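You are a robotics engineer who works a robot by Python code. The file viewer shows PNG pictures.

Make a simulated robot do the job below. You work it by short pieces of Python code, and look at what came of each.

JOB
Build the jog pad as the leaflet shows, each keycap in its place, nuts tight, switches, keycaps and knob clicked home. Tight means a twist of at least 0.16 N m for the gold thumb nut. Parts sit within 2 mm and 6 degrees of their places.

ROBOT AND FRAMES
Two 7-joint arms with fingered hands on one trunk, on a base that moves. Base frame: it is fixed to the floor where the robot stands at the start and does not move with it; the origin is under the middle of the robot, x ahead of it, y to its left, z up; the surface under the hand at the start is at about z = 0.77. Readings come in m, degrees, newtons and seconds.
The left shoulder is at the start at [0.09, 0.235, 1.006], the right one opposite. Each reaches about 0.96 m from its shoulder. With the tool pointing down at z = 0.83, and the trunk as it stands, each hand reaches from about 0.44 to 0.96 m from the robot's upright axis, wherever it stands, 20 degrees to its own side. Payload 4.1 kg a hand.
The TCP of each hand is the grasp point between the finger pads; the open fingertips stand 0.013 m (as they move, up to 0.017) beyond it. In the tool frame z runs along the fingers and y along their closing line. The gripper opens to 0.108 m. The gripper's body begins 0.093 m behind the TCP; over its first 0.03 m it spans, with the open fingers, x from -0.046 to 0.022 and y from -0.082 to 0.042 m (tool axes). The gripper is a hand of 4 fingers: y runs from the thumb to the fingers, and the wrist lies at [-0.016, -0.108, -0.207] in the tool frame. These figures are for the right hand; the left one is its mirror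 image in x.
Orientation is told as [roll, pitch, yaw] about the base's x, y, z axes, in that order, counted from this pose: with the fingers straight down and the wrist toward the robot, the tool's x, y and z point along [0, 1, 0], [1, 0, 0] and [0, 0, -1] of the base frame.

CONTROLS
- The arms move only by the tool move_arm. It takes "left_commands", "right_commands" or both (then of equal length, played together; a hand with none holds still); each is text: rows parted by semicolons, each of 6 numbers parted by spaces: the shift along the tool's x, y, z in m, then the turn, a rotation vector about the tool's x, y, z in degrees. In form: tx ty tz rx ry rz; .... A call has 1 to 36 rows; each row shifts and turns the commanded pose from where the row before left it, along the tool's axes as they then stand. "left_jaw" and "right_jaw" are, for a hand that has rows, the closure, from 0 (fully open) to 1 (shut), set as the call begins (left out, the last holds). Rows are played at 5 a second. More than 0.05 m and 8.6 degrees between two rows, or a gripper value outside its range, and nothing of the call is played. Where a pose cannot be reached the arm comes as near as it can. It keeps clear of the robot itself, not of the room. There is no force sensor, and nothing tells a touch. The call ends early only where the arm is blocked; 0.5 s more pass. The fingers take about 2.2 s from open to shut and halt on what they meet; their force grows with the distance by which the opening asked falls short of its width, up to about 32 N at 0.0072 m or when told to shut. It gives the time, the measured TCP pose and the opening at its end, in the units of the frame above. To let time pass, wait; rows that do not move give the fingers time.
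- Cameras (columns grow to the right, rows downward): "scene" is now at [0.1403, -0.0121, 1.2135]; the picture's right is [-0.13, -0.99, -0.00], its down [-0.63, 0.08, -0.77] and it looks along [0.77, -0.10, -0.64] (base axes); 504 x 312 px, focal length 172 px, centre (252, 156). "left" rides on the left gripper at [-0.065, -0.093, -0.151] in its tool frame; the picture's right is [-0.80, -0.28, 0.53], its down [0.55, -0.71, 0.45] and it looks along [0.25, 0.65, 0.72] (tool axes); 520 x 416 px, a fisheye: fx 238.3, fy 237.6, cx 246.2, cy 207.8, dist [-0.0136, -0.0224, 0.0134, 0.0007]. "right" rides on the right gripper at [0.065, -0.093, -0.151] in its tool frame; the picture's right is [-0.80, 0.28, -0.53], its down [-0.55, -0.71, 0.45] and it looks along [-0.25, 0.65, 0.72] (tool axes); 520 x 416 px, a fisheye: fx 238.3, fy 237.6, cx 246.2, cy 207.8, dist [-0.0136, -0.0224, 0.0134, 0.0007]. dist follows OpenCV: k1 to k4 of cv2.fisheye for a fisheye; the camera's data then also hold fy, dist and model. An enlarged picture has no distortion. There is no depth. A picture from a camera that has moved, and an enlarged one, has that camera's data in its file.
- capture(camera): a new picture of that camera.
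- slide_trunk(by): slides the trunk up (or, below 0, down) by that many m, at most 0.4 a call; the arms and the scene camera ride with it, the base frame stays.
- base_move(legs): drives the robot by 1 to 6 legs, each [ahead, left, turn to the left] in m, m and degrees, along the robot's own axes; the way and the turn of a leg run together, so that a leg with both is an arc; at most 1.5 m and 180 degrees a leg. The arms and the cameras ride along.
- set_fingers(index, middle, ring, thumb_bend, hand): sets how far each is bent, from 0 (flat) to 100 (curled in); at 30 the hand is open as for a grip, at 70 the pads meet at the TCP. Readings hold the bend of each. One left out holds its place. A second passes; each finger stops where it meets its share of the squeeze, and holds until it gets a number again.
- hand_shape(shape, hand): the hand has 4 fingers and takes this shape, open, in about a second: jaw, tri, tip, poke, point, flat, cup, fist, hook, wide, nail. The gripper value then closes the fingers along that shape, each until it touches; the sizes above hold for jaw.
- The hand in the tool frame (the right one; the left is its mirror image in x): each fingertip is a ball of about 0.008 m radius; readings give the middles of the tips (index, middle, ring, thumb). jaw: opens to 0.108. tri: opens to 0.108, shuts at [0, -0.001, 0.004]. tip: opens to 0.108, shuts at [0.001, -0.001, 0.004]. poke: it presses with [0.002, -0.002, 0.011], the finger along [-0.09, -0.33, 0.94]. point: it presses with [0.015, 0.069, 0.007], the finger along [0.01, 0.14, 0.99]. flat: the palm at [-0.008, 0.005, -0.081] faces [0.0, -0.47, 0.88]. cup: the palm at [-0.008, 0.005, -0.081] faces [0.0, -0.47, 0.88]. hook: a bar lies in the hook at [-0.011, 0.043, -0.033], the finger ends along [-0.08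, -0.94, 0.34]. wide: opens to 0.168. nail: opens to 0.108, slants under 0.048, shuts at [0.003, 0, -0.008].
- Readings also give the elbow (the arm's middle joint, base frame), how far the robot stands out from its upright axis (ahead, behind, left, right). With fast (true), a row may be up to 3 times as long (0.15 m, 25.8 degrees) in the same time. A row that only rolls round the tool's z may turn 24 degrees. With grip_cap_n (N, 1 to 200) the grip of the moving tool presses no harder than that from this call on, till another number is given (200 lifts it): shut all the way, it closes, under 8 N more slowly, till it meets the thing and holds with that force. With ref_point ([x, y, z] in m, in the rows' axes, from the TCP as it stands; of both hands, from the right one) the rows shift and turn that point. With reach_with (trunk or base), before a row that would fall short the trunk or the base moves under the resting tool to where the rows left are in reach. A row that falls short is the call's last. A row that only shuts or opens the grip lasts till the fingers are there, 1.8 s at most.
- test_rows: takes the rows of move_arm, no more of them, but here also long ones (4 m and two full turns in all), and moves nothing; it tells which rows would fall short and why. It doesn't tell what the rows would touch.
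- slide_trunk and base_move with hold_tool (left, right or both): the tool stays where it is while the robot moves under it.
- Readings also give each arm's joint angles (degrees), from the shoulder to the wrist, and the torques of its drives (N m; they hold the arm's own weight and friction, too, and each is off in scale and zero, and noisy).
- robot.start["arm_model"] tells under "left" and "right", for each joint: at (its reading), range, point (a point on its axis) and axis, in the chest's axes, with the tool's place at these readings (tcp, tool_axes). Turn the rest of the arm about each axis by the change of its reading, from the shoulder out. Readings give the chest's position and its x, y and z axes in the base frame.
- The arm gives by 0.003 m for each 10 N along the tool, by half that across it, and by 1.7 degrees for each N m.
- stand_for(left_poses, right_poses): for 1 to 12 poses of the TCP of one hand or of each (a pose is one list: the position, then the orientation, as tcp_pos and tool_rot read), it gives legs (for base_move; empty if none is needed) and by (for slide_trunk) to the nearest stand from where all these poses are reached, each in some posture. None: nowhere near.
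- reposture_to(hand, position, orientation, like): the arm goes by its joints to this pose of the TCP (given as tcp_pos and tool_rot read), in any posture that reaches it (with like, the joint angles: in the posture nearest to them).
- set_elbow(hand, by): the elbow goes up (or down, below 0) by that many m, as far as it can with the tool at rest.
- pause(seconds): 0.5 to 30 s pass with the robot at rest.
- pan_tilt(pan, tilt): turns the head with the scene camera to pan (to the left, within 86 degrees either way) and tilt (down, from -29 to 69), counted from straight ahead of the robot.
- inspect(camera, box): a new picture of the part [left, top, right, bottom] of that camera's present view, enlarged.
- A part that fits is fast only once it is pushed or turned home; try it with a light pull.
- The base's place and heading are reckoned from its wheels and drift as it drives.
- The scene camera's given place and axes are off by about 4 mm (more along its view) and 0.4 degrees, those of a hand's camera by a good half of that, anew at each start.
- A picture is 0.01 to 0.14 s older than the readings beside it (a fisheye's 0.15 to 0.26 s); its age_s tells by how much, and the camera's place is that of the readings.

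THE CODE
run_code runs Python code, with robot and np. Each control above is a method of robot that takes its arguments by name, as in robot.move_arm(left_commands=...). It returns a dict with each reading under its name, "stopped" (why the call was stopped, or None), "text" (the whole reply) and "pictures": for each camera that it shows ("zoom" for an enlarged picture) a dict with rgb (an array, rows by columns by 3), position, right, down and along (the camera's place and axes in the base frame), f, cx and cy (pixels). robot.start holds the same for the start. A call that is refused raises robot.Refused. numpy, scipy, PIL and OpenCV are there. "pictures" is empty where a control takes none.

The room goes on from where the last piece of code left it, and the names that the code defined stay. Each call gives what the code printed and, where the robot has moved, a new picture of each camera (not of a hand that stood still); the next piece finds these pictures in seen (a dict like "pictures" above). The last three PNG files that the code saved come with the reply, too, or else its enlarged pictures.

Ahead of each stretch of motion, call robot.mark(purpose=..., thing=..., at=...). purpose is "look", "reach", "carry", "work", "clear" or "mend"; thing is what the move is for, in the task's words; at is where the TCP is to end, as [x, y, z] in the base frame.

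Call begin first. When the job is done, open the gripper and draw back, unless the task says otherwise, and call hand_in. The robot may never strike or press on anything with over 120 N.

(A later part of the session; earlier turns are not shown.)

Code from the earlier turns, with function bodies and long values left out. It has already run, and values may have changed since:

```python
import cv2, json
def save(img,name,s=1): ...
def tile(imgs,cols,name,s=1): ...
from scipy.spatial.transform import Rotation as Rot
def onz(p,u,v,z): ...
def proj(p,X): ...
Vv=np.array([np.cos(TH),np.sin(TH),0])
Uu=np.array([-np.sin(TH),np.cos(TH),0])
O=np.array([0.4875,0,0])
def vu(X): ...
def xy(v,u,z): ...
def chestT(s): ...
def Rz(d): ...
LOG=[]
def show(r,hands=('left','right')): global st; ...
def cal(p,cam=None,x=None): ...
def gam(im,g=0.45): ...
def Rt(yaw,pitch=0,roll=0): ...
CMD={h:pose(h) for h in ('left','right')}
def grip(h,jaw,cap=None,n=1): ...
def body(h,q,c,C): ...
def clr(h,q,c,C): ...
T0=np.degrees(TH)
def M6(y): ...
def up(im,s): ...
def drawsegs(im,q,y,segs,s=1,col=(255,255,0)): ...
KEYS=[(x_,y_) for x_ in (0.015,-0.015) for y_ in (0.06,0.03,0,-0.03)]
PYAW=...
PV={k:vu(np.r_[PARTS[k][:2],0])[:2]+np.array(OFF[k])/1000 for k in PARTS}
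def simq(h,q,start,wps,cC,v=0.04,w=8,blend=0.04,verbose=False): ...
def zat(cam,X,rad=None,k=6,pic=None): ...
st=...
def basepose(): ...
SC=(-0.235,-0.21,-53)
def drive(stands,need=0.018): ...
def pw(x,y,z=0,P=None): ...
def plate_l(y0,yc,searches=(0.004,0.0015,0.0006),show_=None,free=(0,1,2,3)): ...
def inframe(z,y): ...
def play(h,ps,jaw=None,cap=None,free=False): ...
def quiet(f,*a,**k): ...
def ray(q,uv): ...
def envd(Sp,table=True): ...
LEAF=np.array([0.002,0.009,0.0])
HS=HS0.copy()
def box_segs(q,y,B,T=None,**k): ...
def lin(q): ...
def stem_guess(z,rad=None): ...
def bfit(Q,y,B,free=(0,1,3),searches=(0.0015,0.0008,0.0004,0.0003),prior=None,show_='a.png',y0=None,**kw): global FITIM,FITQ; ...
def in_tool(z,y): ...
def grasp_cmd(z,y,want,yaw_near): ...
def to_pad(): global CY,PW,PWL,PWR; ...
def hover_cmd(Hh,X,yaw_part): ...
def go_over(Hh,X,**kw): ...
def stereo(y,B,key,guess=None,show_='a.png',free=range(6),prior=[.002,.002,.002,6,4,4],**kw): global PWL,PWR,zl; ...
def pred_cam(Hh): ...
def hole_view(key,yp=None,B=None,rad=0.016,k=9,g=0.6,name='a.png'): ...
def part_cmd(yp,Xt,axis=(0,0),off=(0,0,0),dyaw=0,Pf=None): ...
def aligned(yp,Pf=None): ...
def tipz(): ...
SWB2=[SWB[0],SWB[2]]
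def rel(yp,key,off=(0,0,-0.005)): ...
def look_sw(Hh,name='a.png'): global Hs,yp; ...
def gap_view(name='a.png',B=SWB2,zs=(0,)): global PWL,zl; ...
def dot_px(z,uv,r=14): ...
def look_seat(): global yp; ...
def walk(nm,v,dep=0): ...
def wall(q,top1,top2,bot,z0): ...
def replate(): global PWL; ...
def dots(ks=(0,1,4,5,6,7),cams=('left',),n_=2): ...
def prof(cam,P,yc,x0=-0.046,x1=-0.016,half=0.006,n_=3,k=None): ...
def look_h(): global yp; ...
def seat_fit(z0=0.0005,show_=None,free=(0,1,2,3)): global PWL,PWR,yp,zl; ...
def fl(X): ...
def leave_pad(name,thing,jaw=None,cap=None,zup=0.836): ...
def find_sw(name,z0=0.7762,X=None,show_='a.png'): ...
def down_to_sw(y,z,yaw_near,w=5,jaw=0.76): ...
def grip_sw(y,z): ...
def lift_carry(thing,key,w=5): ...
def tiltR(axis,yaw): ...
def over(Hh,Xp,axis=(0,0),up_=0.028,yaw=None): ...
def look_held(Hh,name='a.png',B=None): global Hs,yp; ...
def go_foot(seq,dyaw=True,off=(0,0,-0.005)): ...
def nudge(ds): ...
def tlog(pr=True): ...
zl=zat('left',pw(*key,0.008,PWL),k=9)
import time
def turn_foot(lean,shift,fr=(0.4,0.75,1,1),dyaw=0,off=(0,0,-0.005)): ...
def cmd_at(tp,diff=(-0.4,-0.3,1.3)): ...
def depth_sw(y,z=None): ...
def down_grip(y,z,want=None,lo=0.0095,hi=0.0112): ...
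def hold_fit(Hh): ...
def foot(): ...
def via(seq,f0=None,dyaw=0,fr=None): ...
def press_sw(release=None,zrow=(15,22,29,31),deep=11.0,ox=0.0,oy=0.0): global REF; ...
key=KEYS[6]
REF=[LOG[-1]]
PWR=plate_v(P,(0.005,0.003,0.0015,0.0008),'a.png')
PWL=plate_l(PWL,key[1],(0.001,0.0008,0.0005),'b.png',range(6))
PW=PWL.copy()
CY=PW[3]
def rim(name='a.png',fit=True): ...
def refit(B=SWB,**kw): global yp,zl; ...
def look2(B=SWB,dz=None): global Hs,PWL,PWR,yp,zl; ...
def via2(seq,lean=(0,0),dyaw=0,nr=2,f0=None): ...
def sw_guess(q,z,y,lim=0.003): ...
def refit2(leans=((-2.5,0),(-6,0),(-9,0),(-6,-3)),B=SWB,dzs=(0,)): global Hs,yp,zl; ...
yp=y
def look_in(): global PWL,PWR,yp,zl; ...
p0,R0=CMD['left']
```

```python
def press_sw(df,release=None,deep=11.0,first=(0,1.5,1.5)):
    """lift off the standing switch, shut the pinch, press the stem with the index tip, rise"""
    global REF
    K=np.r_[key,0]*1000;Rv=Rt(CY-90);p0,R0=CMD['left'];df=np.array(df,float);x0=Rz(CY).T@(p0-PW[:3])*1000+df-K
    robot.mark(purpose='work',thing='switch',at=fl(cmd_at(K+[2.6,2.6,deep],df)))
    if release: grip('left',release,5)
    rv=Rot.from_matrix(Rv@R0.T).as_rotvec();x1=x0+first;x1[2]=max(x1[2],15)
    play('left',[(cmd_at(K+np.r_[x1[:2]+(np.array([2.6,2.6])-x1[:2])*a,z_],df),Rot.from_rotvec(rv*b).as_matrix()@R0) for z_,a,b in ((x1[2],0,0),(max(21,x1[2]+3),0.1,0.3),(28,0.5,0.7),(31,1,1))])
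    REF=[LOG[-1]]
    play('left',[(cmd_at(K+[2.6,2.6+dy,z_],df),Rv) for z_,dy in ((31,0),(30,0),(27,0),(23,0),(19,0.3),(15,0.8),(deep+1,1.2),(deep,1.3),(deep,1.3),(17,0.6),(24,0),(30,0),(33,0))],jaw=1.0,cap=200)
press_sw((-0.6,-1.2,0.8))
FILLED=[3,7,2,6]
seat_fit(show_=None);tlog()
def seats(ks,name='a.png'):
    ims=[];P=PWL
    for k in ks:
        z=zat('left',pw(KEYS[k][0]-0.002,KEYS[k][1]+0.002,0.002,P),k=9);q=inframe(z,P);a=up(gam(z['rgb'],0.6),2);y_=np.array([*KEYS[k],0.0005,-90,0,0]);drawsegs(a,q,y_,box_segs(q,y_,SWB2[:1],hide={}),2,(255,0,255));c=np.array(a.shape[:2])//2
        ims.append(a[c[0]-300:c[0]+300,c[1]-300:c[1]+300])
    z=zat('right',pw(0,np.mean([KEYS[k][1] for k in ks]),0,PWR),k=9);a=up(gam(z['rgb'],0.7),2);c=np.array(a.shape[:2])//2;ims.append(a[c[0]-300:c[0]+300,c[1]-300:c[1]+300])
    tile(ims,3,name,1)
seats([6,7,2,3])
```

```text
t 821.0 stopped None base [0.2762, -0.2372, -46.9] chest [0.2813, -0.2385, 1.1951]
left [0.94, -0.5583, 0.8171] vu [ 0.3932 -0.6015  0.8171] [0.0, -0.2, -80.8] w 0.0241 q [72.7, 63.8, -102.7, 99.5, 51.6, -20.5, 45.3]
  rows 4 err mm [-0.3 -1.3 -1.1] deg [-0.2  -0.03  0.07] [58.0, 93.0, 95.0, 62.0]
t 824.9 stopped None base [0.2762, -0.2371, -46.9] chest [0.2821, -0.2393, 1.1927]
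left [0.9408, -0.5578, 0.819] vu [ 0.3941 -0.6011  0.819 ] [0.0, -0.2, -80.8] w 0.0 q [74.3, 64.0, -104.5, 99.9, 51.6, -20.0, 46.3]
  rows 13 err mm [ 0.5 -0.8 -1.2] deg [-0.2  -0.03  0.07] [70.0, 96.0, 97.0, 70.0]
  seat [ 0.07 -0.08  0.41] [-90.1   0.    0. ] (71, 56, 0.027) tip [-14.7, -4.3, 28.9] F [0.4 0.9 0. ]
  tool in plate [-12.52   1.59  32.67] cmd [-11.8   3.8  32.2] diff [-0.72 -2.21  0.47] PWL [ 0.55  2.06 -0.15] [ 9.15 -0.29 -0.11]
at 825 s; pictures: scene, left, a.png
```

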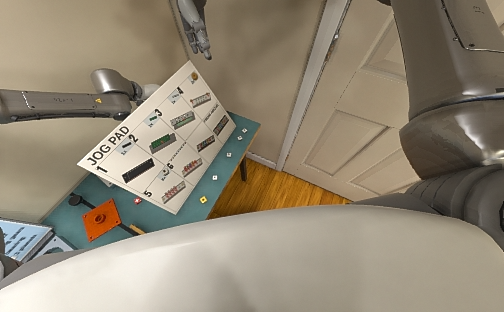

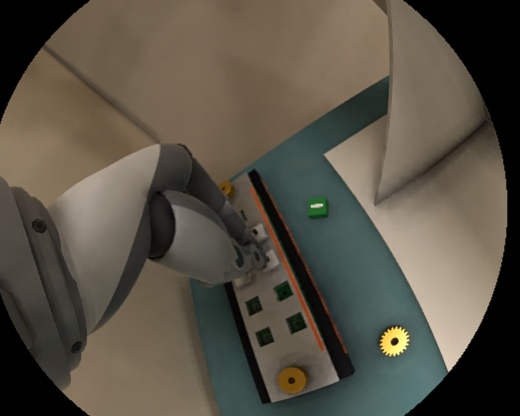

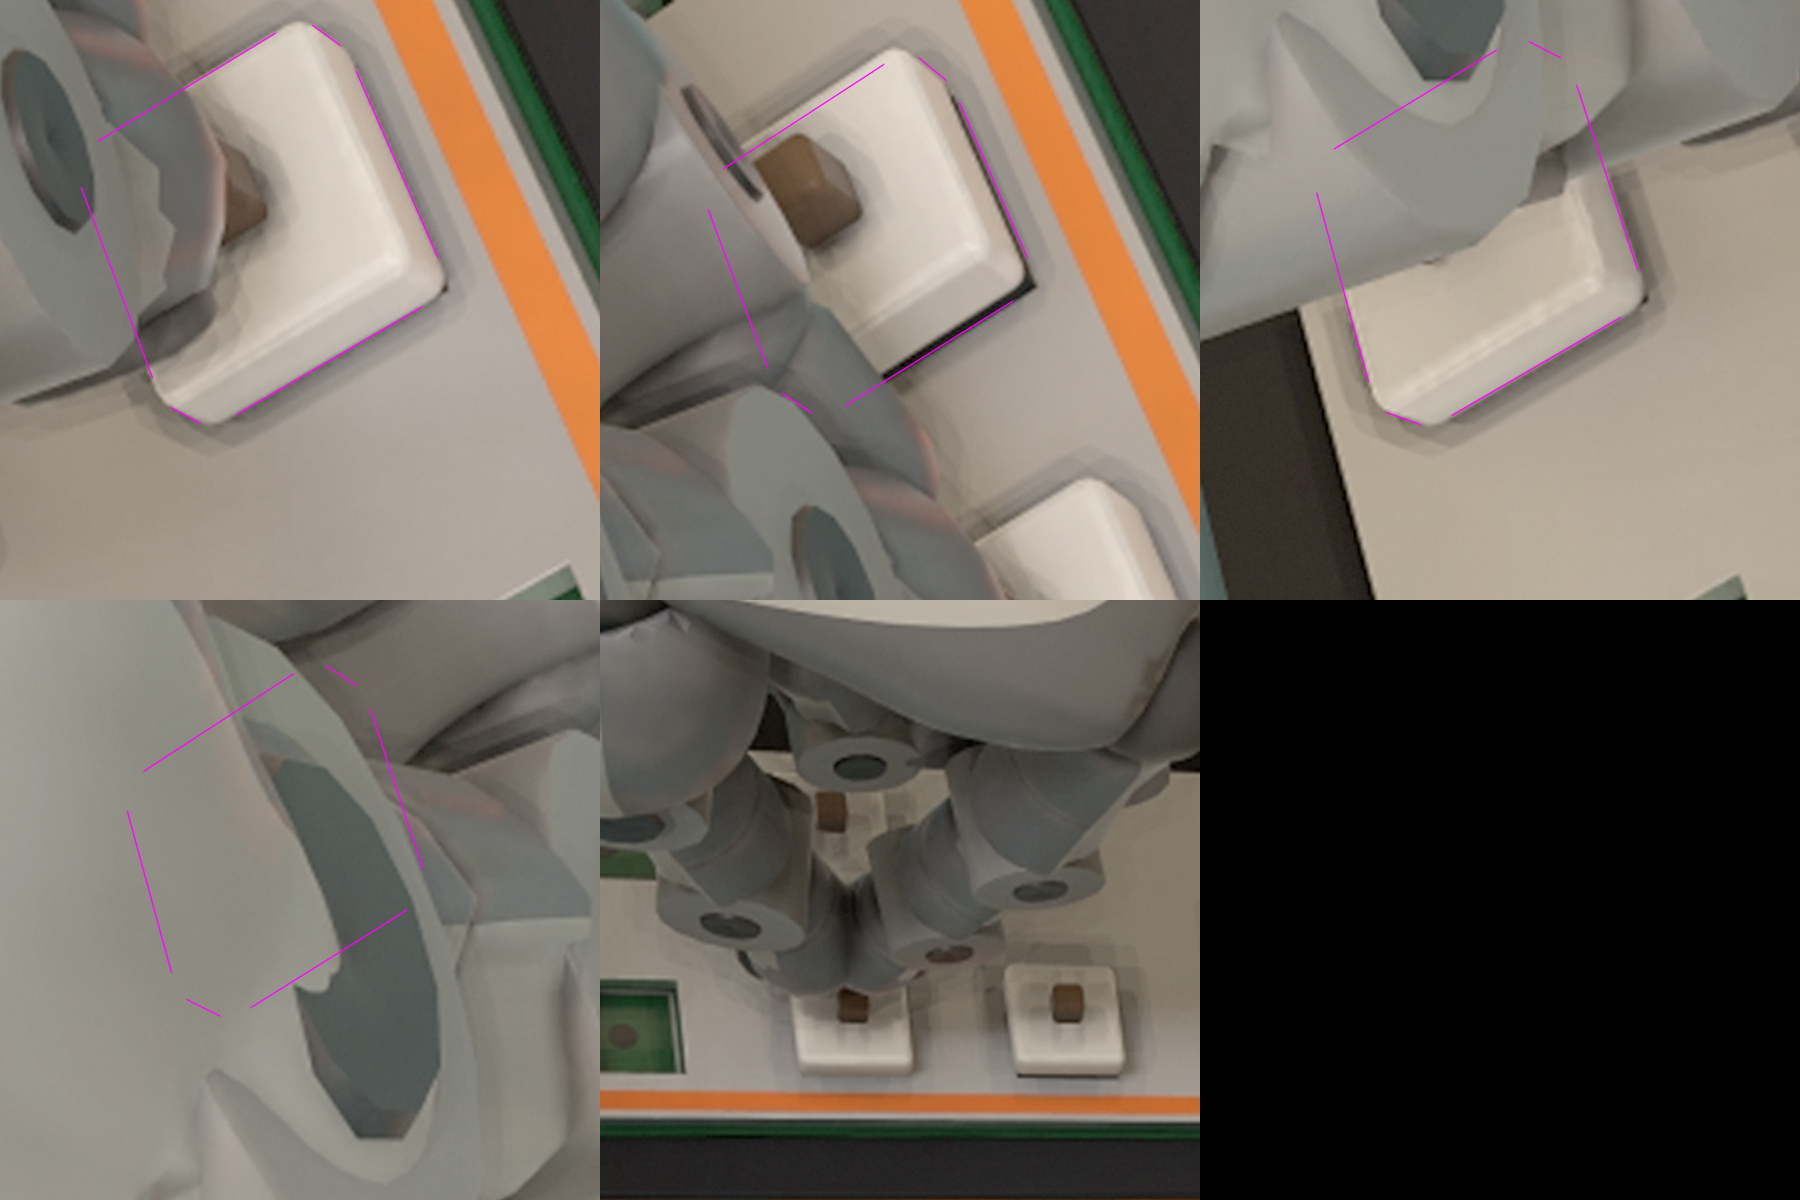

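```python
def repress(k,df,deep=11.0,z0=33):
    K=np.r_[KEYS[k],0]*1000;Rv=Rt(CY-90);df=np.array(df,float);x0=Rz(CY).T@(CMD['left'][0]-PW[:3])*1000+df-K;x1=np.array([2.6,2.6,z0-1]);n=max(2,int(np.linalg.norm(x1-x0)/14)+1)
    robot.mark(purpose='mend',thing='switch',at=fl(cmd_at(K+[2.6,2.6,deep],df)))
    w=[x0+(x1-x0)*(0.5-0.5*np.cos(np.pi*a)) for a in np.arange(1,n+1)/n]+[np.array([2.6,2.6+dy,z_]) for z_,dy in ((27,0),(23,0),(19,0.3),(15,0.8),(deep+1,1.2),(deep,1.3),(deep,1.3),(17,0.6),(24,0),(30,0),(33,0))]
    play('left',[(cmd_at(K+d,df),Rv) for d in w])
repress(7,(-0.7,-1.8,0.8));key=KEYS[7]
seat_fit(show_=None);tlog();seats([6,7,2,3])
```

```text
t 828.2 stopped None base [0.2762, -0.2371, -46.9] chest [0.2822, -0.2396, 1.1927]
left [0.9447, -0.5874, 0.8199] vu [ 0.3949 -0.6309  0.8199] [0.0, -0.2, -80.8] w 0.0 q [76.2, 60.0, -105.3, 95.4, 56.4, -19.6, 43.8]
  rows 14 err mm [-0.4 -1.4 -0.3] deg [-0.2  -0.03  0.07] [70.0, 100.0, 100.0, 70.0]
  seat [-0.05  0.07  0.67] [-89.8   0.    0. ] (75, 53, 0.033) tip [-14.7, -31.6, 27.9] F [ 0.2 -0.4 -1.7]
  tool in plate [-12.09 -27.27  32.13] cmd [-11.7 -25.6  32.2] diff [-0.39 -1.67 -0.07] PWL [ 1.    1.64 -1.67] [ 9.21 -0.28 -0.15]
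at 834 s; pictures: scene, left, a.png
```

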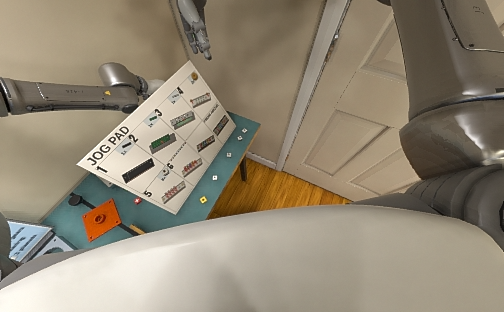

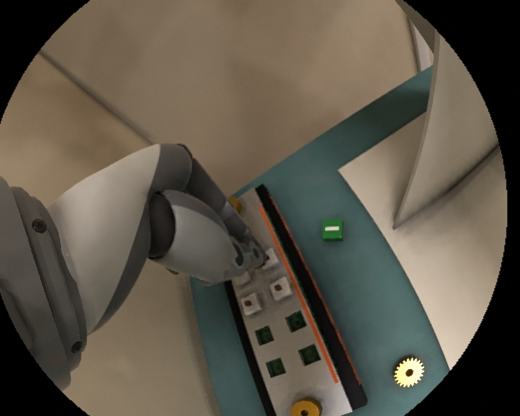

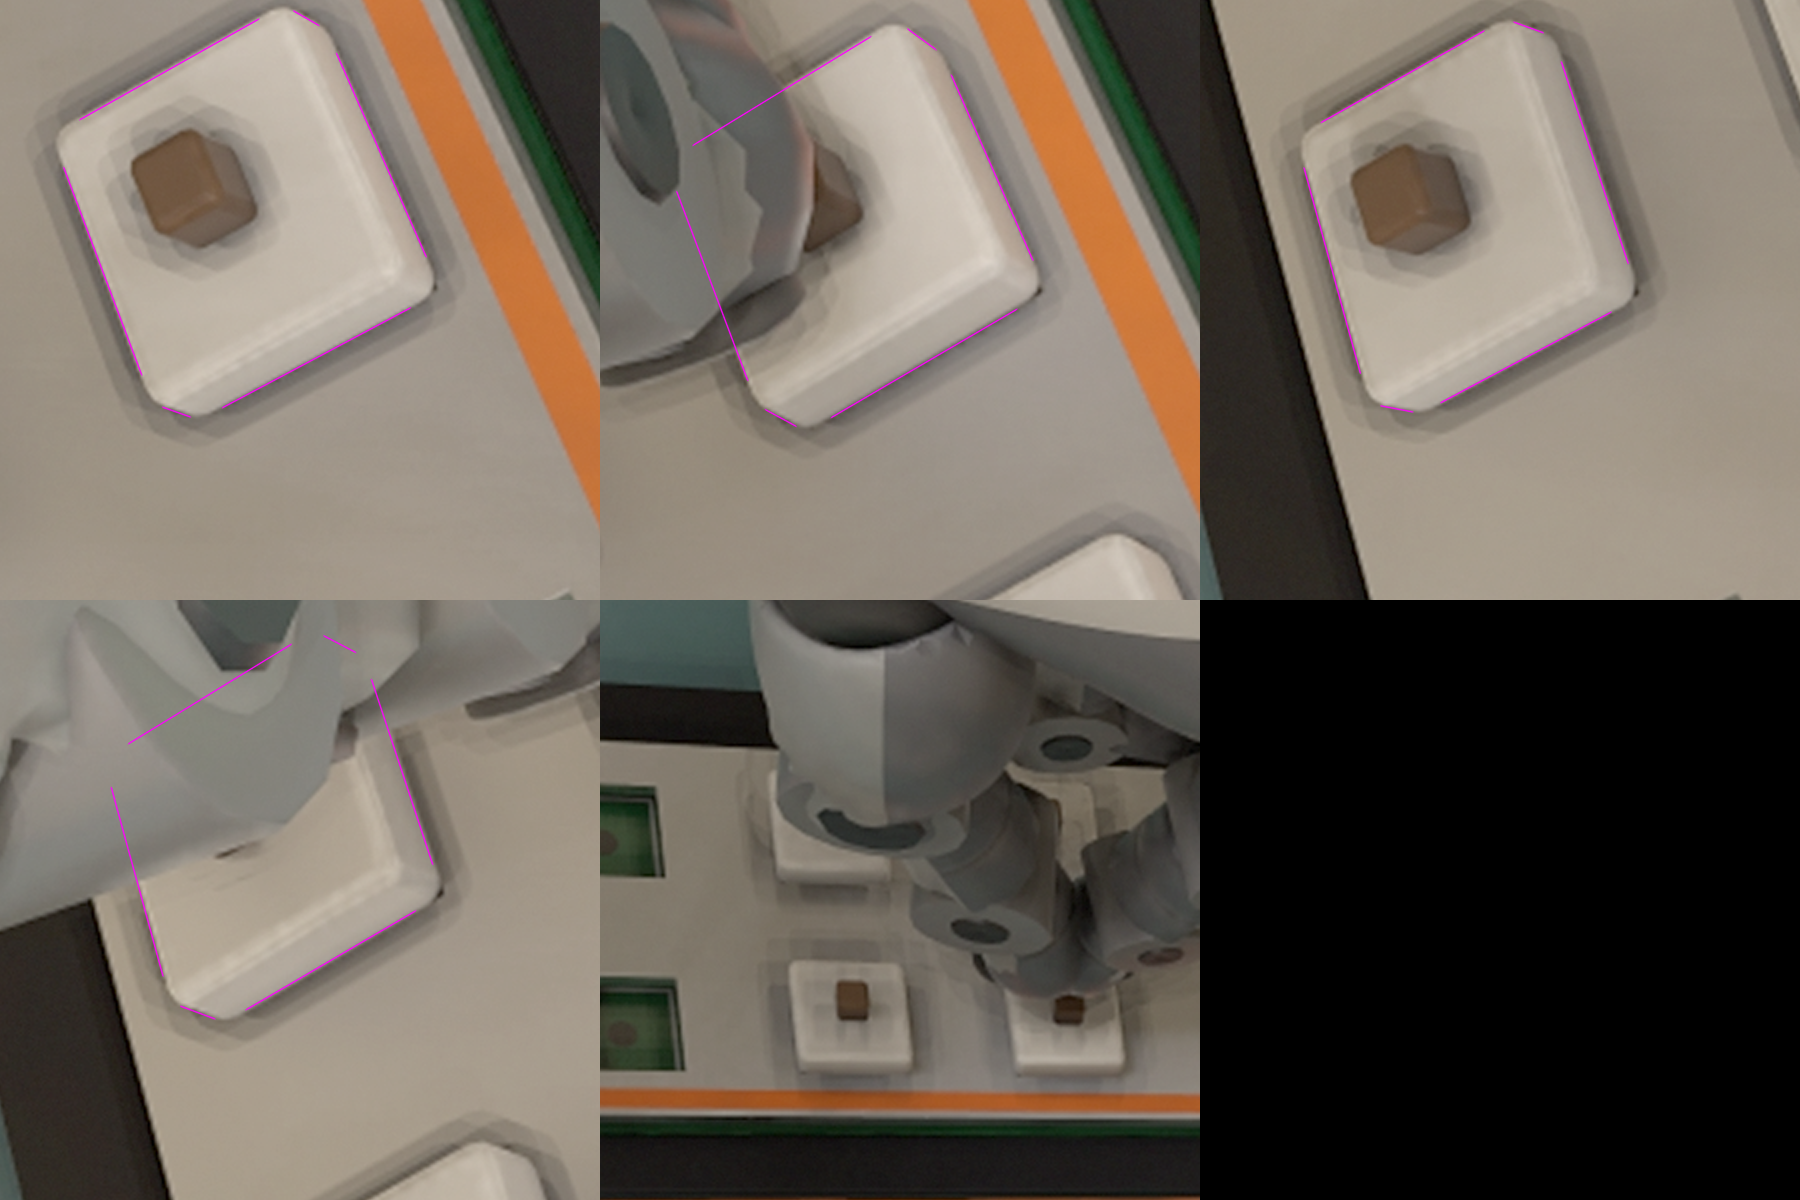

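```python
print(O,Vv,Uu,T0,LEAF,vu([0.947,-0.562,0.788]),vu(PWR[:3]),PWR,PWL)
```

```text
[0.4875 0.     0.    ] [0.9948 0.1019 0.    ] [-0.1019  0.9948  0.    ] 5.85 [0.002 0.009 0.   ] [ 0.3998 -0.6059  0.788 ] [ 0.4062 -0.6029  0.7878] [ 0.9531 -0.5584  0.7878  8.9442  0.      0.    ] [ 0.9533 -0.5571  0.7863  9.2124 -0.2789 -0.1476]
at 834 s; pictures: none, as the robot has not moved
```

```python
PREF=np.array([0.3998,-0.6059,8.4-5.85])
def anchor(P):
    """table frame such that the plate keeps its place in it"""
    global O,Vv,Uu,T0
    T0=float(P[3]-PREF[2]);Vv=Rz(T0)[:,0].copy();Uu=Rz(T0)[:,1].copy();O=np.r_[P[:2],0]-PREF[0]*Vv-PREF[1]*Uu;print('anchor',np.round(O,4),round(T0,2))
anchor((PWR+PWL)/2)
pr=robot.capture(camera='right')['pictures']['right'];qr=cal(pr,'right');ims=[]
for n,uv in (('s5',(97,309)),('s6',(145,304)),('s7',(186,300)),('s8',(205,297))):
    X=onz(qr,*uv,0.782);z=zat('right',X,k=12,pic=pr);q=cal(z);c=onz(q,*stem_guess(z),0.785);best=None
    for yw in range(-40,41,15):
        y=quiet(bfit,[q],np.r_[c[:2],0.7762,T0+yw,0,0],SWB2,show_=None,hide={})[0]
        if best is None or FITQ[1]>best[0]: best=(FITQ[1],y,FITIM[0],FITQ)
    y=best[1];print(n,np.round(vu(y[:3]),4),'yaw %.1f'%((y[3]-T0+45)%90-45),best[3],'was',PV[n],PYAW[n]);PV[n]=tuple(vu(y[:3])[:2]);PYAW[n]=(y[3]-T0+45)%90-45;ims.append(best[2][270:770,270:770])
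tile(ims,4,'a.png',0.9)
im=up(pr['rgb'],3)
def leafedge(v,u,z):
    a=np.radians(LEAF[2]);dv=v-0.093;du=u+0.4985;return xy(0.093+LEAF[0]+dv*np.cos(a)-du*np.sin(a),-0.4985+LEAF[1]+dv*np.sin(a)+du*np.cos(a),z)
for c_ in [(0.093,-0.708,0.7712),(0.093,-0.289,0.7712),(0.236,-0.708,1.036),(0.236,-0.289,1.036)]:
    u_,v_=proj(qr,leafedge(*c_)[None])[0]*3;cv2.circle(im,(int(u_),int(v_)),5,(255,0,255),1)
for u in np.arange(-0.7,-0.2,0.05):
    u_,v_=proj(qr,xy(0,u,0.7712)[None])[0]*3;cv2.circle(im,(int(u_),int(v_)),3,(255,0,0),1)
save(im[250:1100,:900],'b.png',1.3)
```

```text
anchor [ 0.4871 -0.0013  0.    ] 6.53
s5 [ 0.0496 -0.4475  0.7762] yaw 29.2 (58, 57, 0.051) was [ 0.0545 -0.4475] -42
s6 [ 0.0525 -0.5549  0.7762] yaw 19.7 (52, 51, 0.026) was [ 0.048 -0.558] 15
s7 [ 0.0521 -0.6444  0.7762] yaw -36.5 (52, 52, 0.028) was [ 0.047 -0.648] -35
s8 [ 0.0527 -0.6877  0.7762] yaw -18.0 (52, 50, 0.031) was [ 0.047 -0.69 ] -17
at 841 s; pictures: a.png, b.png
```

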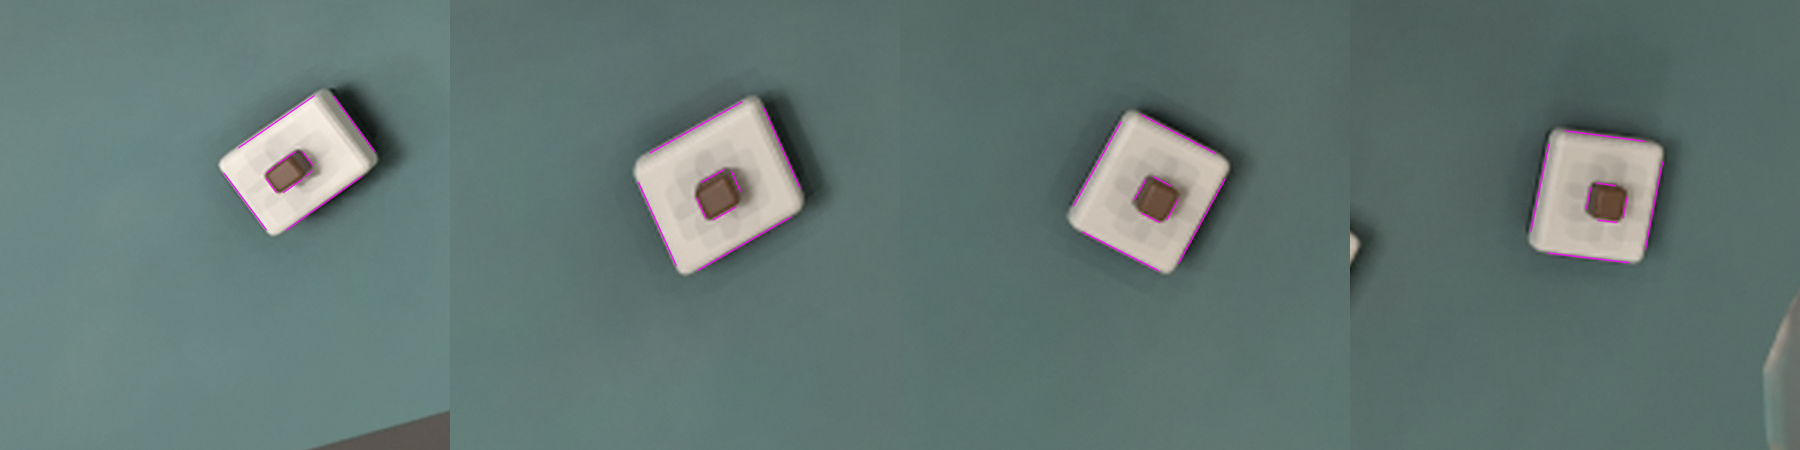

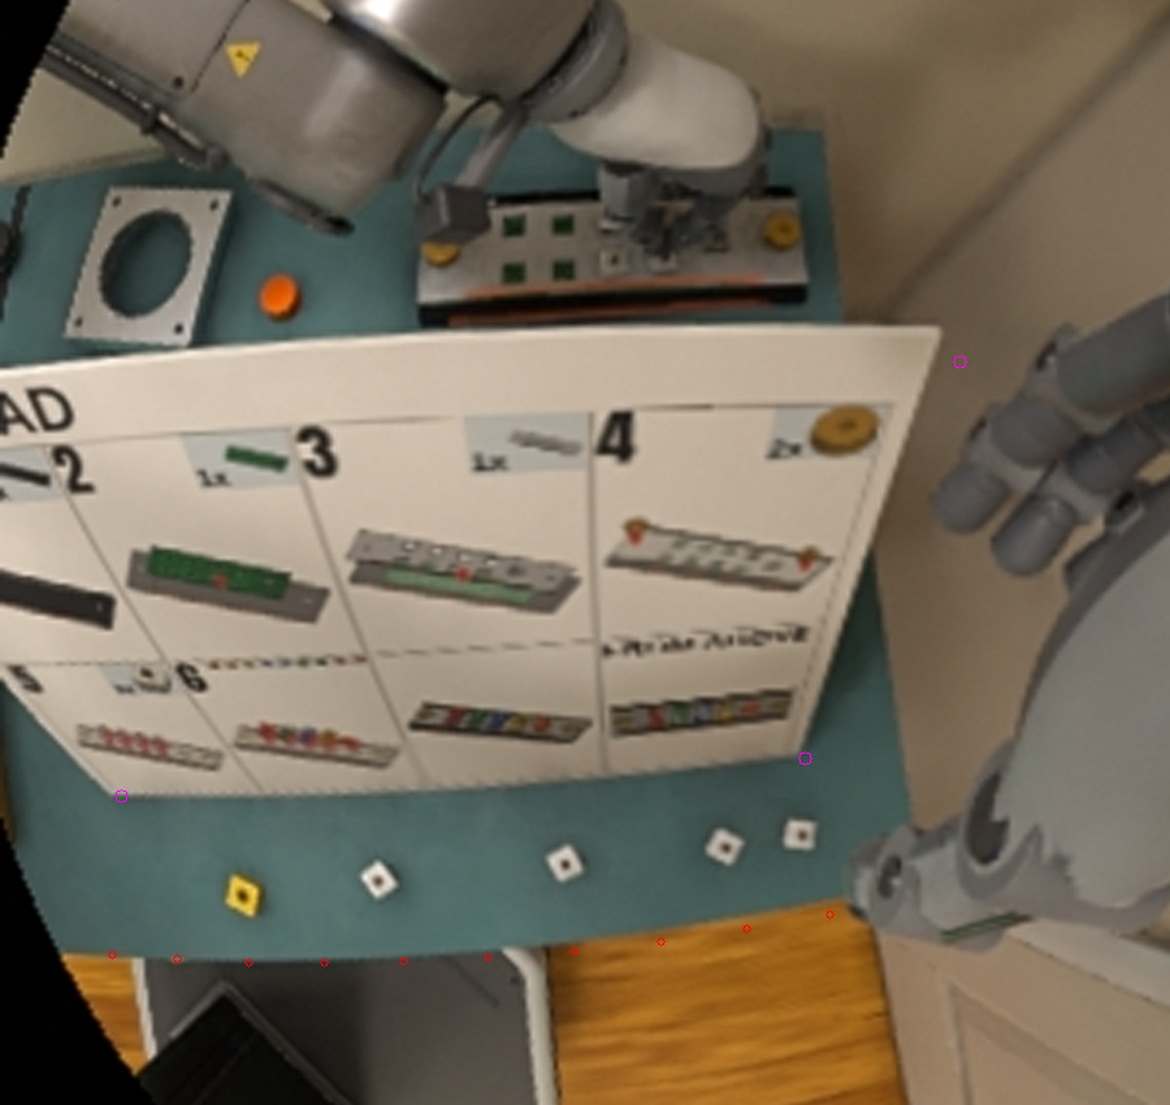

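```python
print(HS.shape if hasattr(HS,'shape') else HS)
def hand_clear(X,R):
    H=np.array(HS,float).copy();H[:,0]*=-1;return envd(np.c_[X+H[:,:3]@R.T,H[:,3]],False)
for n in ('s5','s6','s7','s8','ydot'):
    for k in (0,-1,-2):
        yw=PYAW[n]+90*k
        if not -165<yw<-10: continue
        print(n,round(yw),[hand_clear(xy(*PV[n],0.786),tiltR((-l,0),T0+yw+90)@Rt(T0+yw)) for l in (0,5,10)])
print(np.round(HS,3))
```

```text
(10, 4)
s5 -61 [(0.016, 'leaf'), (0.021, 'leaf'), (0.027, 'leaf')]
s5 -151 [(0.021, 'leaf'), (0.023, 'leaf'), (0.024, 'leaf')]
s6 -70 [(0.017, 'leaf'), (0.022, 'leaf'), (0.028, 'leaf')]
s6 -160 [(0.015, 'leaf'), (0.018, 'leaf'), (0.019, 'leaf')]
s7 -37 [(0.011, 'leaf'), (0.015, 'leaf'), (0.017, 'leaf')]
s7 -127 [(0.028, 'leaf'), (0.03, 'leaf'), (0.032, 'leaf')]
s8 -18 [(0.008, 'leaf'), (0.009, 'leaf'), (0.01, 'leaf')]
s8 -108 [(0.031, 'leaf'), (0.031, 'leaf'), (0.031, 'leaf')]
ydot -27 [(0.022, 'leaf'), (0.023, 'leaf'), (0.024, 'leaf')]
ydot -117 [(0.044, 'leaf'), (0.044, 'leaf'), (0.044, 'leaf')]
[[ 0.     0.    -0.     0.012]
 [ 0.     0.045 -0.035  0.014]
 [-0.02   0.045 -0.055  0.014]
 [-0.035  0.04  -0.06   0.014]
 [ 0.    -0.035 -0.04   0.016]
 [-0.013  0.015 -0.085  0.035]
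 [-0.013 -0.02  -0.11   0.036]
 [-0.016 -0.055 -0.14   0.036]
 [-0.016 -0.08  -0.17   0.037]
 [ 0.068 -0.098 -0.158  0.024]]
at 841 s; pictures: none, as the robot has not moved
```

```python
def cC_at(s):
    b=xy(s[0],s[1],0);hh=T0+s[2];b0,h0=basepose();c,C=chestT(st);c=c+np.array([0.0025,0.0007,-0.0036]);return (b+Rz(hh-h0)@(c-b0),Rz(hh-h0)@C)
def moved(pR,s0,s1):
    b0=xy(s0[0],s0[1],0);b1=xy(s1[0],s1[1],0);D=Rz(s1[2]-s0[2]);return b1+D@(pR[0]-b0),D@pR[1]
def leg_clear(q,s0,s1,n=9):
    qr=np.array(st['right_joint angles']);o={'left':(9,),'right':(9,)};d=np.array(s1[:2])-s0[:2];dh=s1[2]-s0[2]
    for t in np.linspace(0,1,n):
        p=np.array(s0[:2])+(Rz(dh*(t-1)/2)[:2,:2]@d)*t*np.sinc(np.radians(dh*t)/2/np.pi)/np.sinc(np.radians(dh)/2/np.pi);c,C=cC_at((*p,s0[2]+dh*t))
        for h,qq in (('left',q),('right',qr)): o[h]=min(o[h],(*min(clr(h,qq,c,C)),round(t,2)))
    return o
def stand_now(): b,h=basepose();return (*vu(b)[:2],h-T0)
print(stand_now(),{k:st[k] for k in st if 'stands' in k or 'ahead' in k or 'out' in k})
GY={'s5':PYAW['s5']-90,'s6':PYAW['s6']-90,'s7':PYAW['s7']-90,'s8':PYAW['s8']-90,'ydot':PYAW['ydot']-90}
qn=np.array(st['left_joint angles']);s0=stand_now()
for A,ya,SF in [((0.33,-0.19,0.875),-80,(-0.52,-0.26,-50)),((0.33,-0.19,0.875),-90,(-0.52,-0.24,-53)),((0.30,-0.19,0.875),-85,(-0.5,-0.28,-47)),((0.33,-0.2,0.875),-85,(-0.52,-0.3,-44))]:
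    print(A,ya,SF);p,R=CMD['left']
    q1,e1=simq('left',qn,(p,R),[(np.r_[p[:2],0.84],R),(xy(0.37,-0.38,0.875),Rt(T0-88)),(xy(*A),Rt(T0+ya))],cC_at(s0),v=0.04,w=6,blend=0.03)
    print('  ',leg_clear(q1,s0,SF));e2=moved(e1,s0,SF);print('   hand',np.round(vu(e2[0]),3))
    for n in ('s5','s8'):
        X=xy(*PV[n],0.786);simq('left',q1,e2,[(xy(0.025,PV[n][1]+0.03,0.86),Rt(T0+GY[n])),(X+[0,0,0.03],Rt(T0+GY[n])),(X,Rt(T0+GY[n]))],cC_at(SF),v=0.04,w=6,blend=0.03)
```

```text
(np.float64(-0.23631580678117012), np.float64(-0.21034218411280226), -53.42832658806653) {"left joints allow a turn about the tool's z of": [0.0, -180.0], 'stands out': [0.772, 0.289, 0.572, 0.374]}
(0.33, -0.19, 0.875) -80 (-0.52, -0.26, -50)
  n 14 worst (0.033, 'leaf', 2, 7) margin 10 maxstep 19 end [  75  124 -135  132  -14    1   79] 
   {'left': (0.023, 'leaf', np.float64(0.62)), 'right': (0.052, 'right', np.float64(1.0))}
   hand [ 0.044 -0.206  0.875]
  n 10 worst (0.016, 'leaf', 2, 9) margin 6 maxstep 8 end [  75   77 -127  124   -7  -39  114] 
  n 16 worst (0.031, 'leaf', 2, 15) margin 4 maxstep 15 end [  97   38 -142   90   82   12   26] 
(0.33, -0.19, 0.875) -90 (-0.52, -0.24, -53)
  n 14 worst (0.033, 'leaf', 2, 7) margin 5 maxstep 6 end [  52  122 -111  139   38    1   25] 
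   {'left': (0.014, 'leaf', np.float64(0.62)), 'right': (0.069, 'right', np.float64(1.0))}
   hand [ 0.046 -0.215  0.875]
  n 10 worst (0.016, 'leaf', 2, 9) margin 1 maxstep 39 end [  79   77 -134  123  -10  -39  122] 
  n 16 worst (0.031, 'leaf', 2, 15) margin 5 maxstep 17 end [  84   49 -115   90  100  -11   -5] 
(0.3, -0.19, 0.875) -85 (-0.5, -0.28, -47)
  n 14 worst (0.031, 'leaf', 2, 7) margin 8 maxstep 19 end [  74  125 -136  135  -15    1   74] 
   {'left': (0.028, 'leaf', np.float64(0.5)), 'right': (0.036, 'right', np.float64(1.0))}
   hand [ 0.031 -0.2    0.875]
  n 10 worst (0.016, 'leaf', 2, 9) margin 3 maxstep 8 end [  77   74 -130  126   -9  -41  116] 
  n 16 worst (0.031, 'leaf', 2, 15) margin 3 maxstep 13 end [  90   43 -128   94   66    0   31] 
(0.33, -0.2, 0.875) -85 (-0.52, -0.3, -44)
  n 14 worst (0.034, 'leaf', 2, 7) margin 9 maxstep 14 end [  69  122 -129  134    2    1   61] 
   {'left': (0.029, 'leaf', np.float64(0.62)), 'right': (0.021, 'right', np.float64(1.0))}
   hand [ 0.037 -0.197  0.875]
  n 10 worst (0.016, 'leaf', 2, 9) margin 1 maxstep 15 end [  79   73 -132  123  -10  -36  117] 
  n 16 worst (0.031, 'leaf', 2, 15) margin 5 maxstep 15 end [  85   44 -113   92  100  -13   -8]
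at 841 s; pictures: none, as the robot has not moved
```

```python
qc=np.array([79,95.3,-115.5,129.5,59.5,-13.8,20]);SF=(-0.56,-0.24,-53);res=[]
for mv in (-0.36,-0.40,-0.44,-0.48):
    for mu in (-0.26,-0.22,-0.18,-0.14):
        for mh in (-42,-38,-34,-30,-26):
            M_=(mv,mu,mh);a=leg_clear(qc,SC,M_,9);b=leg_clear(qc,M_,SF,9);res.append((min(a['left'][0],b['left'][0]),min(a['right'][0],b['right'][0]),round(np.hypot(mv-SC[0],mu-SC[1])+np.hypot(mv-SF[0],mu-SF[1])+0.01*2*(mh+53),2),M_,a['left'],b['left']))
for r in sorted([r for r in res if r[0]>=0.024],key=lambda r:r[2])[:8]: print(r)
print(sorted(res)[-3:])
```

```text
(0.024, 0.069, np.float64(0.84), (-0.48, -0.14, -30), (0.034, 'leaf', np.float64(0.12)), (0.024, 'leaf', np.float64(0.5)))
(0.025, 0.069, np.float64(0.92), (-0.48, -0.14, -26), (0.039, 'leaf', np.float64(0.12)), (0.025, 'leaf', np.float64(0.5)))
[(0.023, 0.069, np.float64(0.89), (-0.48, -0.18, -26), (0.034, 'leaf', np.float64(0.12)), (0.023, 'leaf', np.float64(0.5))), (0.024, 0.069, np.float64(0.84), (-0.48, -0.14, -30), (0.034, 'leaf', np.float64(0.12)), (0.024, 'leaf', np.float64(0.5))), (0.025, 0.069, np.float64(0.92), (-0.48, -0.14, -26), (0.039, 'leaf', np.float64(0.12)), (0.025, 'leaf', np.float64(0.5)))]
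at 841 s; pictures: none, as the robot has not moved
```

```python
res=[]
for SF in ((-0.57,-0.24,-53),(-0.59,-0.24,-52)):
  for mv in (-0.48,-0.52,-0.56):
    for mu in (-0.2,-0.16,-0.12,-0.08):
        for mh in (-38,-34,-30,-26,-22):
            M_=(mv,mu,mh);a=leg_clear(qc,SC,M_,13);b=leg_clear(qc,M_,SF,9);res.append((min(a['left'][0],b['left'][0]),min(a['right'][0],b['right'][0]),round(np.hypot(mv-SC[0],mu-SC[1])+np.hypot(mv-SF[0],mu-SF[1])+0.01*2*(mh+53),2),M_,SF,a['left'],b['left']))
for r in sorted([r for r in res if r[0]>=0.03],key=lambda r:r[2])[:8]: print(r)
print(sorted(res)[-2:])
```

```text
(0.03, 0.07, np.float64(0.77), (-0.48, -0.08, -38), (-0.59, -0.24, -52), (0.03, 'leaf', np.float64(0.08)), (0.036, 'leaf', np.float64(0.38)))
(0.031, 0.07, np.float64(0.8), (-0.48, -0.12, -34), (-0.59, -0.24, -52), (0.031, 'leaf', np.float64(0.08)), (0.034, 'leaf', np.float64(0.38)))
(0.031, 0.069, np.float64(0.84), (-0.48, -0.08, -34), (-0.57, -0.24, -53), (0.033, 'leaf', np.float64(0.08)), (0.031, 'leaf', np.float64(0.5)))
(0.031, 0.07, np.float64(0.85), (-0.48, -0.16, -30), (-0.59, -0.24, -52), (0.031, 'leaf', np.float64(0.08)), (0.034, 'leaf', np.float64(0.38)))
(0.033, 0.07, np.float64(0.85), (-0.48, -0.08, -34), (-0.59, -0.24, -52), (0.033, 'leaf', np.float64(0.08)), (0.039, 'leaf', np.float64(0.5)))
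(0.03, 0.069, np.float64(0.86), (-0.52, -0.08, -34), (-0.57, -0.24, -53), (0.03, 'leaf', np.float64(0.08)), (0.048, 'leaf', np.float64(0.5)))
(0.03, 0.07, np.float64(0.87), (-0.52, -0.08, -34), (-0.59, -0.24, -52), (0.03, 'leaf', np.float64(0.08)), (0.057, 'leaf', np.float64(0.5)))
(0.033, 0.07, np.float64(0.88), (-0.48, -0.12, -30), (-0.59, -0.24, -52), (0.033, 'leaf', np.float64(0.08)), (0.037, 'leaf', np.float64(0.5)))
[(0.039, 0.07, np.float64(1.11), (-0.52, -0.08, -22), (-0.59, -0.24, -52), (0.039, 'leaf', np.float64(0.08)), (0.059, 'leaf', np.float64(0.62))), (0.04, 0.07, np.float64(1.09), (-0.48, -0.08, -22), (-0.59, -0.24, -52), (0.04, 'leaf', np.float64(0.0)), (0.046, 'leaf', np.float64(0.62)))]
at 841 s; pictures: none, as the robot has not moved
```

```python
print({k:st[k] for k in st if 'pan' in k or 'tilt' in k or 'head' in k})
robot.mark(purpose='look',thing='floor behind the robot',at=fl(CMD['left'][0]))
r=show(robot.pan_tilt(pan=-86,tilt=35),())
ps=robot.capture(camera='scene')['pictures']['scene'];im=up(ps['rgb'],3);q=cal(ps,'scene')
for s_ in ((-0.585,-0.24),(-0.48,-0.11)):
    for a in range(0,360,6):
        X=xy(s_[0]+0.4*np.cos(np.radians(a)),s_[1]+0.4*np.sin(np.radians(a)),0)
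        if (X-q['position'])@q['along']>0.1: u_,v_=proj(q,X[None])[0]*3;cv2.circle(im,(int(u_),int(v_)),3,(255,0,255),-1)
save(im,'a.png',1)
```

```text
{'robot x, y, heading': [0.2762, -0.2371, -46.9], 'head pan, tilt': [-10.0, 61.9]}
t 842.6 stopped None base [0.2762, -0.2371, -46.9] chest [0.282, -0.2395, 1.1927]
at 843 s; pictures: scene, a.png
```

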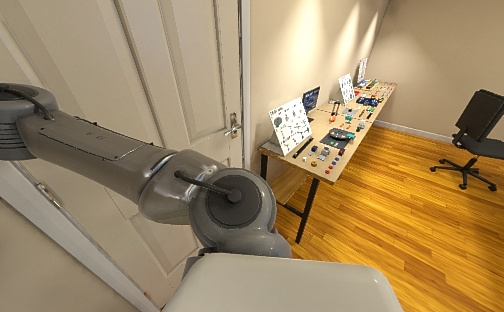

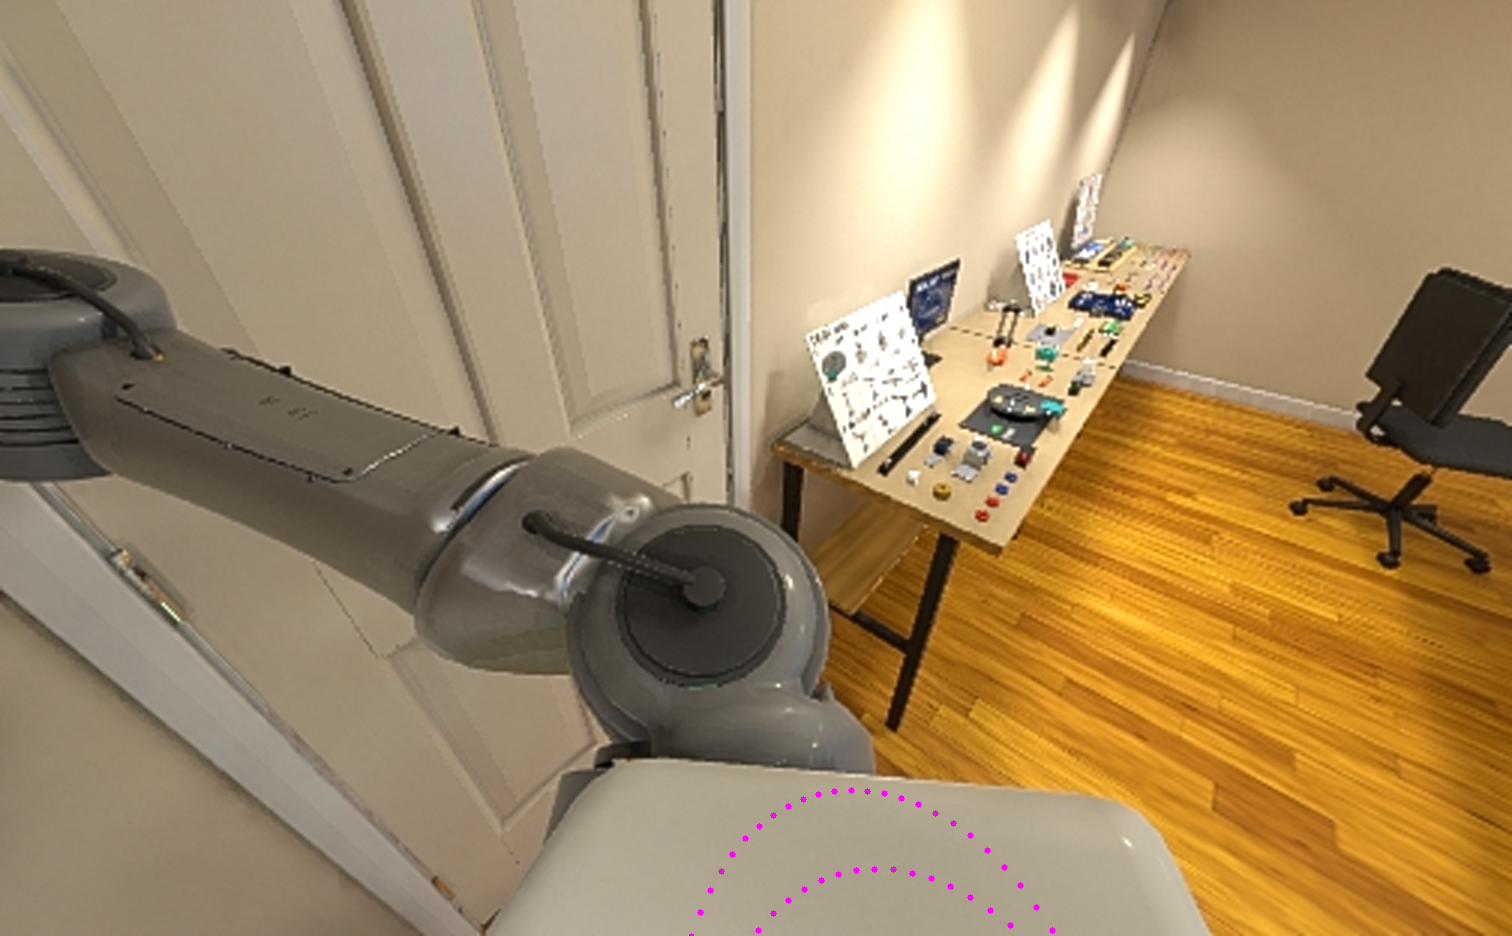

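```python
for n,uv,z in (('leg foot',(893,727),0),('corner',(1001,546),0.77),('back corner',(776,447),0.77),('far corner',(1190,251),0.77),('leaf foot',(855,466),0.77),('handle z1.0',(675,402),1.0),('handle z0.95',(675,402),0.95),('chair',(1297,508),0.03)):
    print(n,np.round(vu(onz(q,uv[0]/3,uv[1]/3,z)),3))
o_,d=ray(q,700/3,380/3);t=(-0.92-vu(o_)[1])/(d@Uu);print('handle plate on wall',np.round(vu(o_+d*t),3))
for s_ in ((-0.585,-0.24,-52),(-0.48,-0.11,-33)):
    c,C=cC_at(s_);a,w,hd=body('right',np.array(st['right_joint angles']),c,C);S_=np.vstack([a,w,hd]);V_=np.array([vu(p[:3]) for p in S_]);i=np.argmin(V_[:,0]-S_[:,3]);j=np.argmin(V_[:,1]-S_[:,3]);print(np.round(V_[i],3),S_[i,3],np.round(V_[j],3),S_[j,3])
```

```text
leg foot [-1.099 -0.509  0.   ]
corner [-1.075 -0.417  0.77 ]
back corner [-1.058 -0.93   0.77 ]
far corner [-4.168 -0.486  0.77 ]
leaf foot [-1.115 -0.751  0.77 ]
handle z1.0 [-0.772 -0.93   1.   ]
handle z0.95 [-0.832 -1.004  0.95 ]
chair [-3.079  0.325  0.03 ]
handle plate on wall [-0.823 -0.92   1.026]
[-0.666 -0.559  1.238] 0.055 [-0.541 -0.798  1.272] 0.052
[-0.452 -0.438  1.238] 0.055 [-0.264 -0.621  1.301] 0.055
at 843 s; pictures: none, as the robot has not moved
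```

```python
SM=(-0.48,-0.11,-33);SF=(-0.585,-0.24,-52)
leave_pad('s5','switch',0.78,6)
drive([SM,SF],need=0.024);time.sleep(0.5)
print(stand_now())
ys,z=find_sw('s5')
pl=robot.capture(camera='left')['pictures']['left'];ql=cal(pl,'left');im=up(pl['rgb'],2)
for c_ in [(0.093,-0.708,0.7712),(0.093,-0.5,0.7712),(0.093,-0.4,0.7712),(0.093,-0.289,0.7712),(0.236,-0.708,1.036),(0.236,-0.289,1.036)]:
    u_,v_=proj(ql,leafedge(*c_)[None])[0]*2;cv2.circle(im,(int(u_),int(v_)),5,(255,0,255),1)
save(im,'b.png',1)
```

```text
rows 9 worst (0.035, 'leaf', 2, 8) end [  83   94 -120  129   58  -13   22] 
t 845.4 stopped None base [0.2762, -0.2371, -46.9] chest [0.2806, -0.2369, 1.1922]
left [0.8799, -0.3541, 0.8746] vu [ 0.3502 -0.3952  0.8746] [0.1, -0.3, -92.7] w 0.026 q [82.8, 94.4, -120.2, 128.9, 55.9, -12.4, 23.3]
  rows 9 err mm [-0.2 -0.7 -0.4] deg [-0.3  -0.09  0.2 ] [61.0, 93.0, 95.0, 60.0]
(0.037, 'leaf')
base clearance {'left': (0.027, 'leaf', 0, 0.1), 'right': (0.072, 'right', 1, 1.0)}
t 848.8 stopped None base [-0.0688, -0.3018, -45.9] chest [-0.0665, -0.3084, 1.1926]
left [0.5347, -0.4141, 0.875] vu [ 0.0004 -0.4156  0.875 ] [-0.1, 0.0, -91.9] w 0.026 q [83.6, 94.1, -120.9, 128.9, 57.3, -12.5, 22.4]
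(np.float64(-0.5864347751494269), np.float64(-0.23539808139762572), -52.42832658806653)
bfit [ 0.5931 -0.4459  0.7762  5.685   0.      0.    ] (16, 7, 0.164)
  vu [ 0.0548 -0.4538  0.7762] table yaw -0.8
at 849 s; pictures: scene, right, left, a.png, b.png
```

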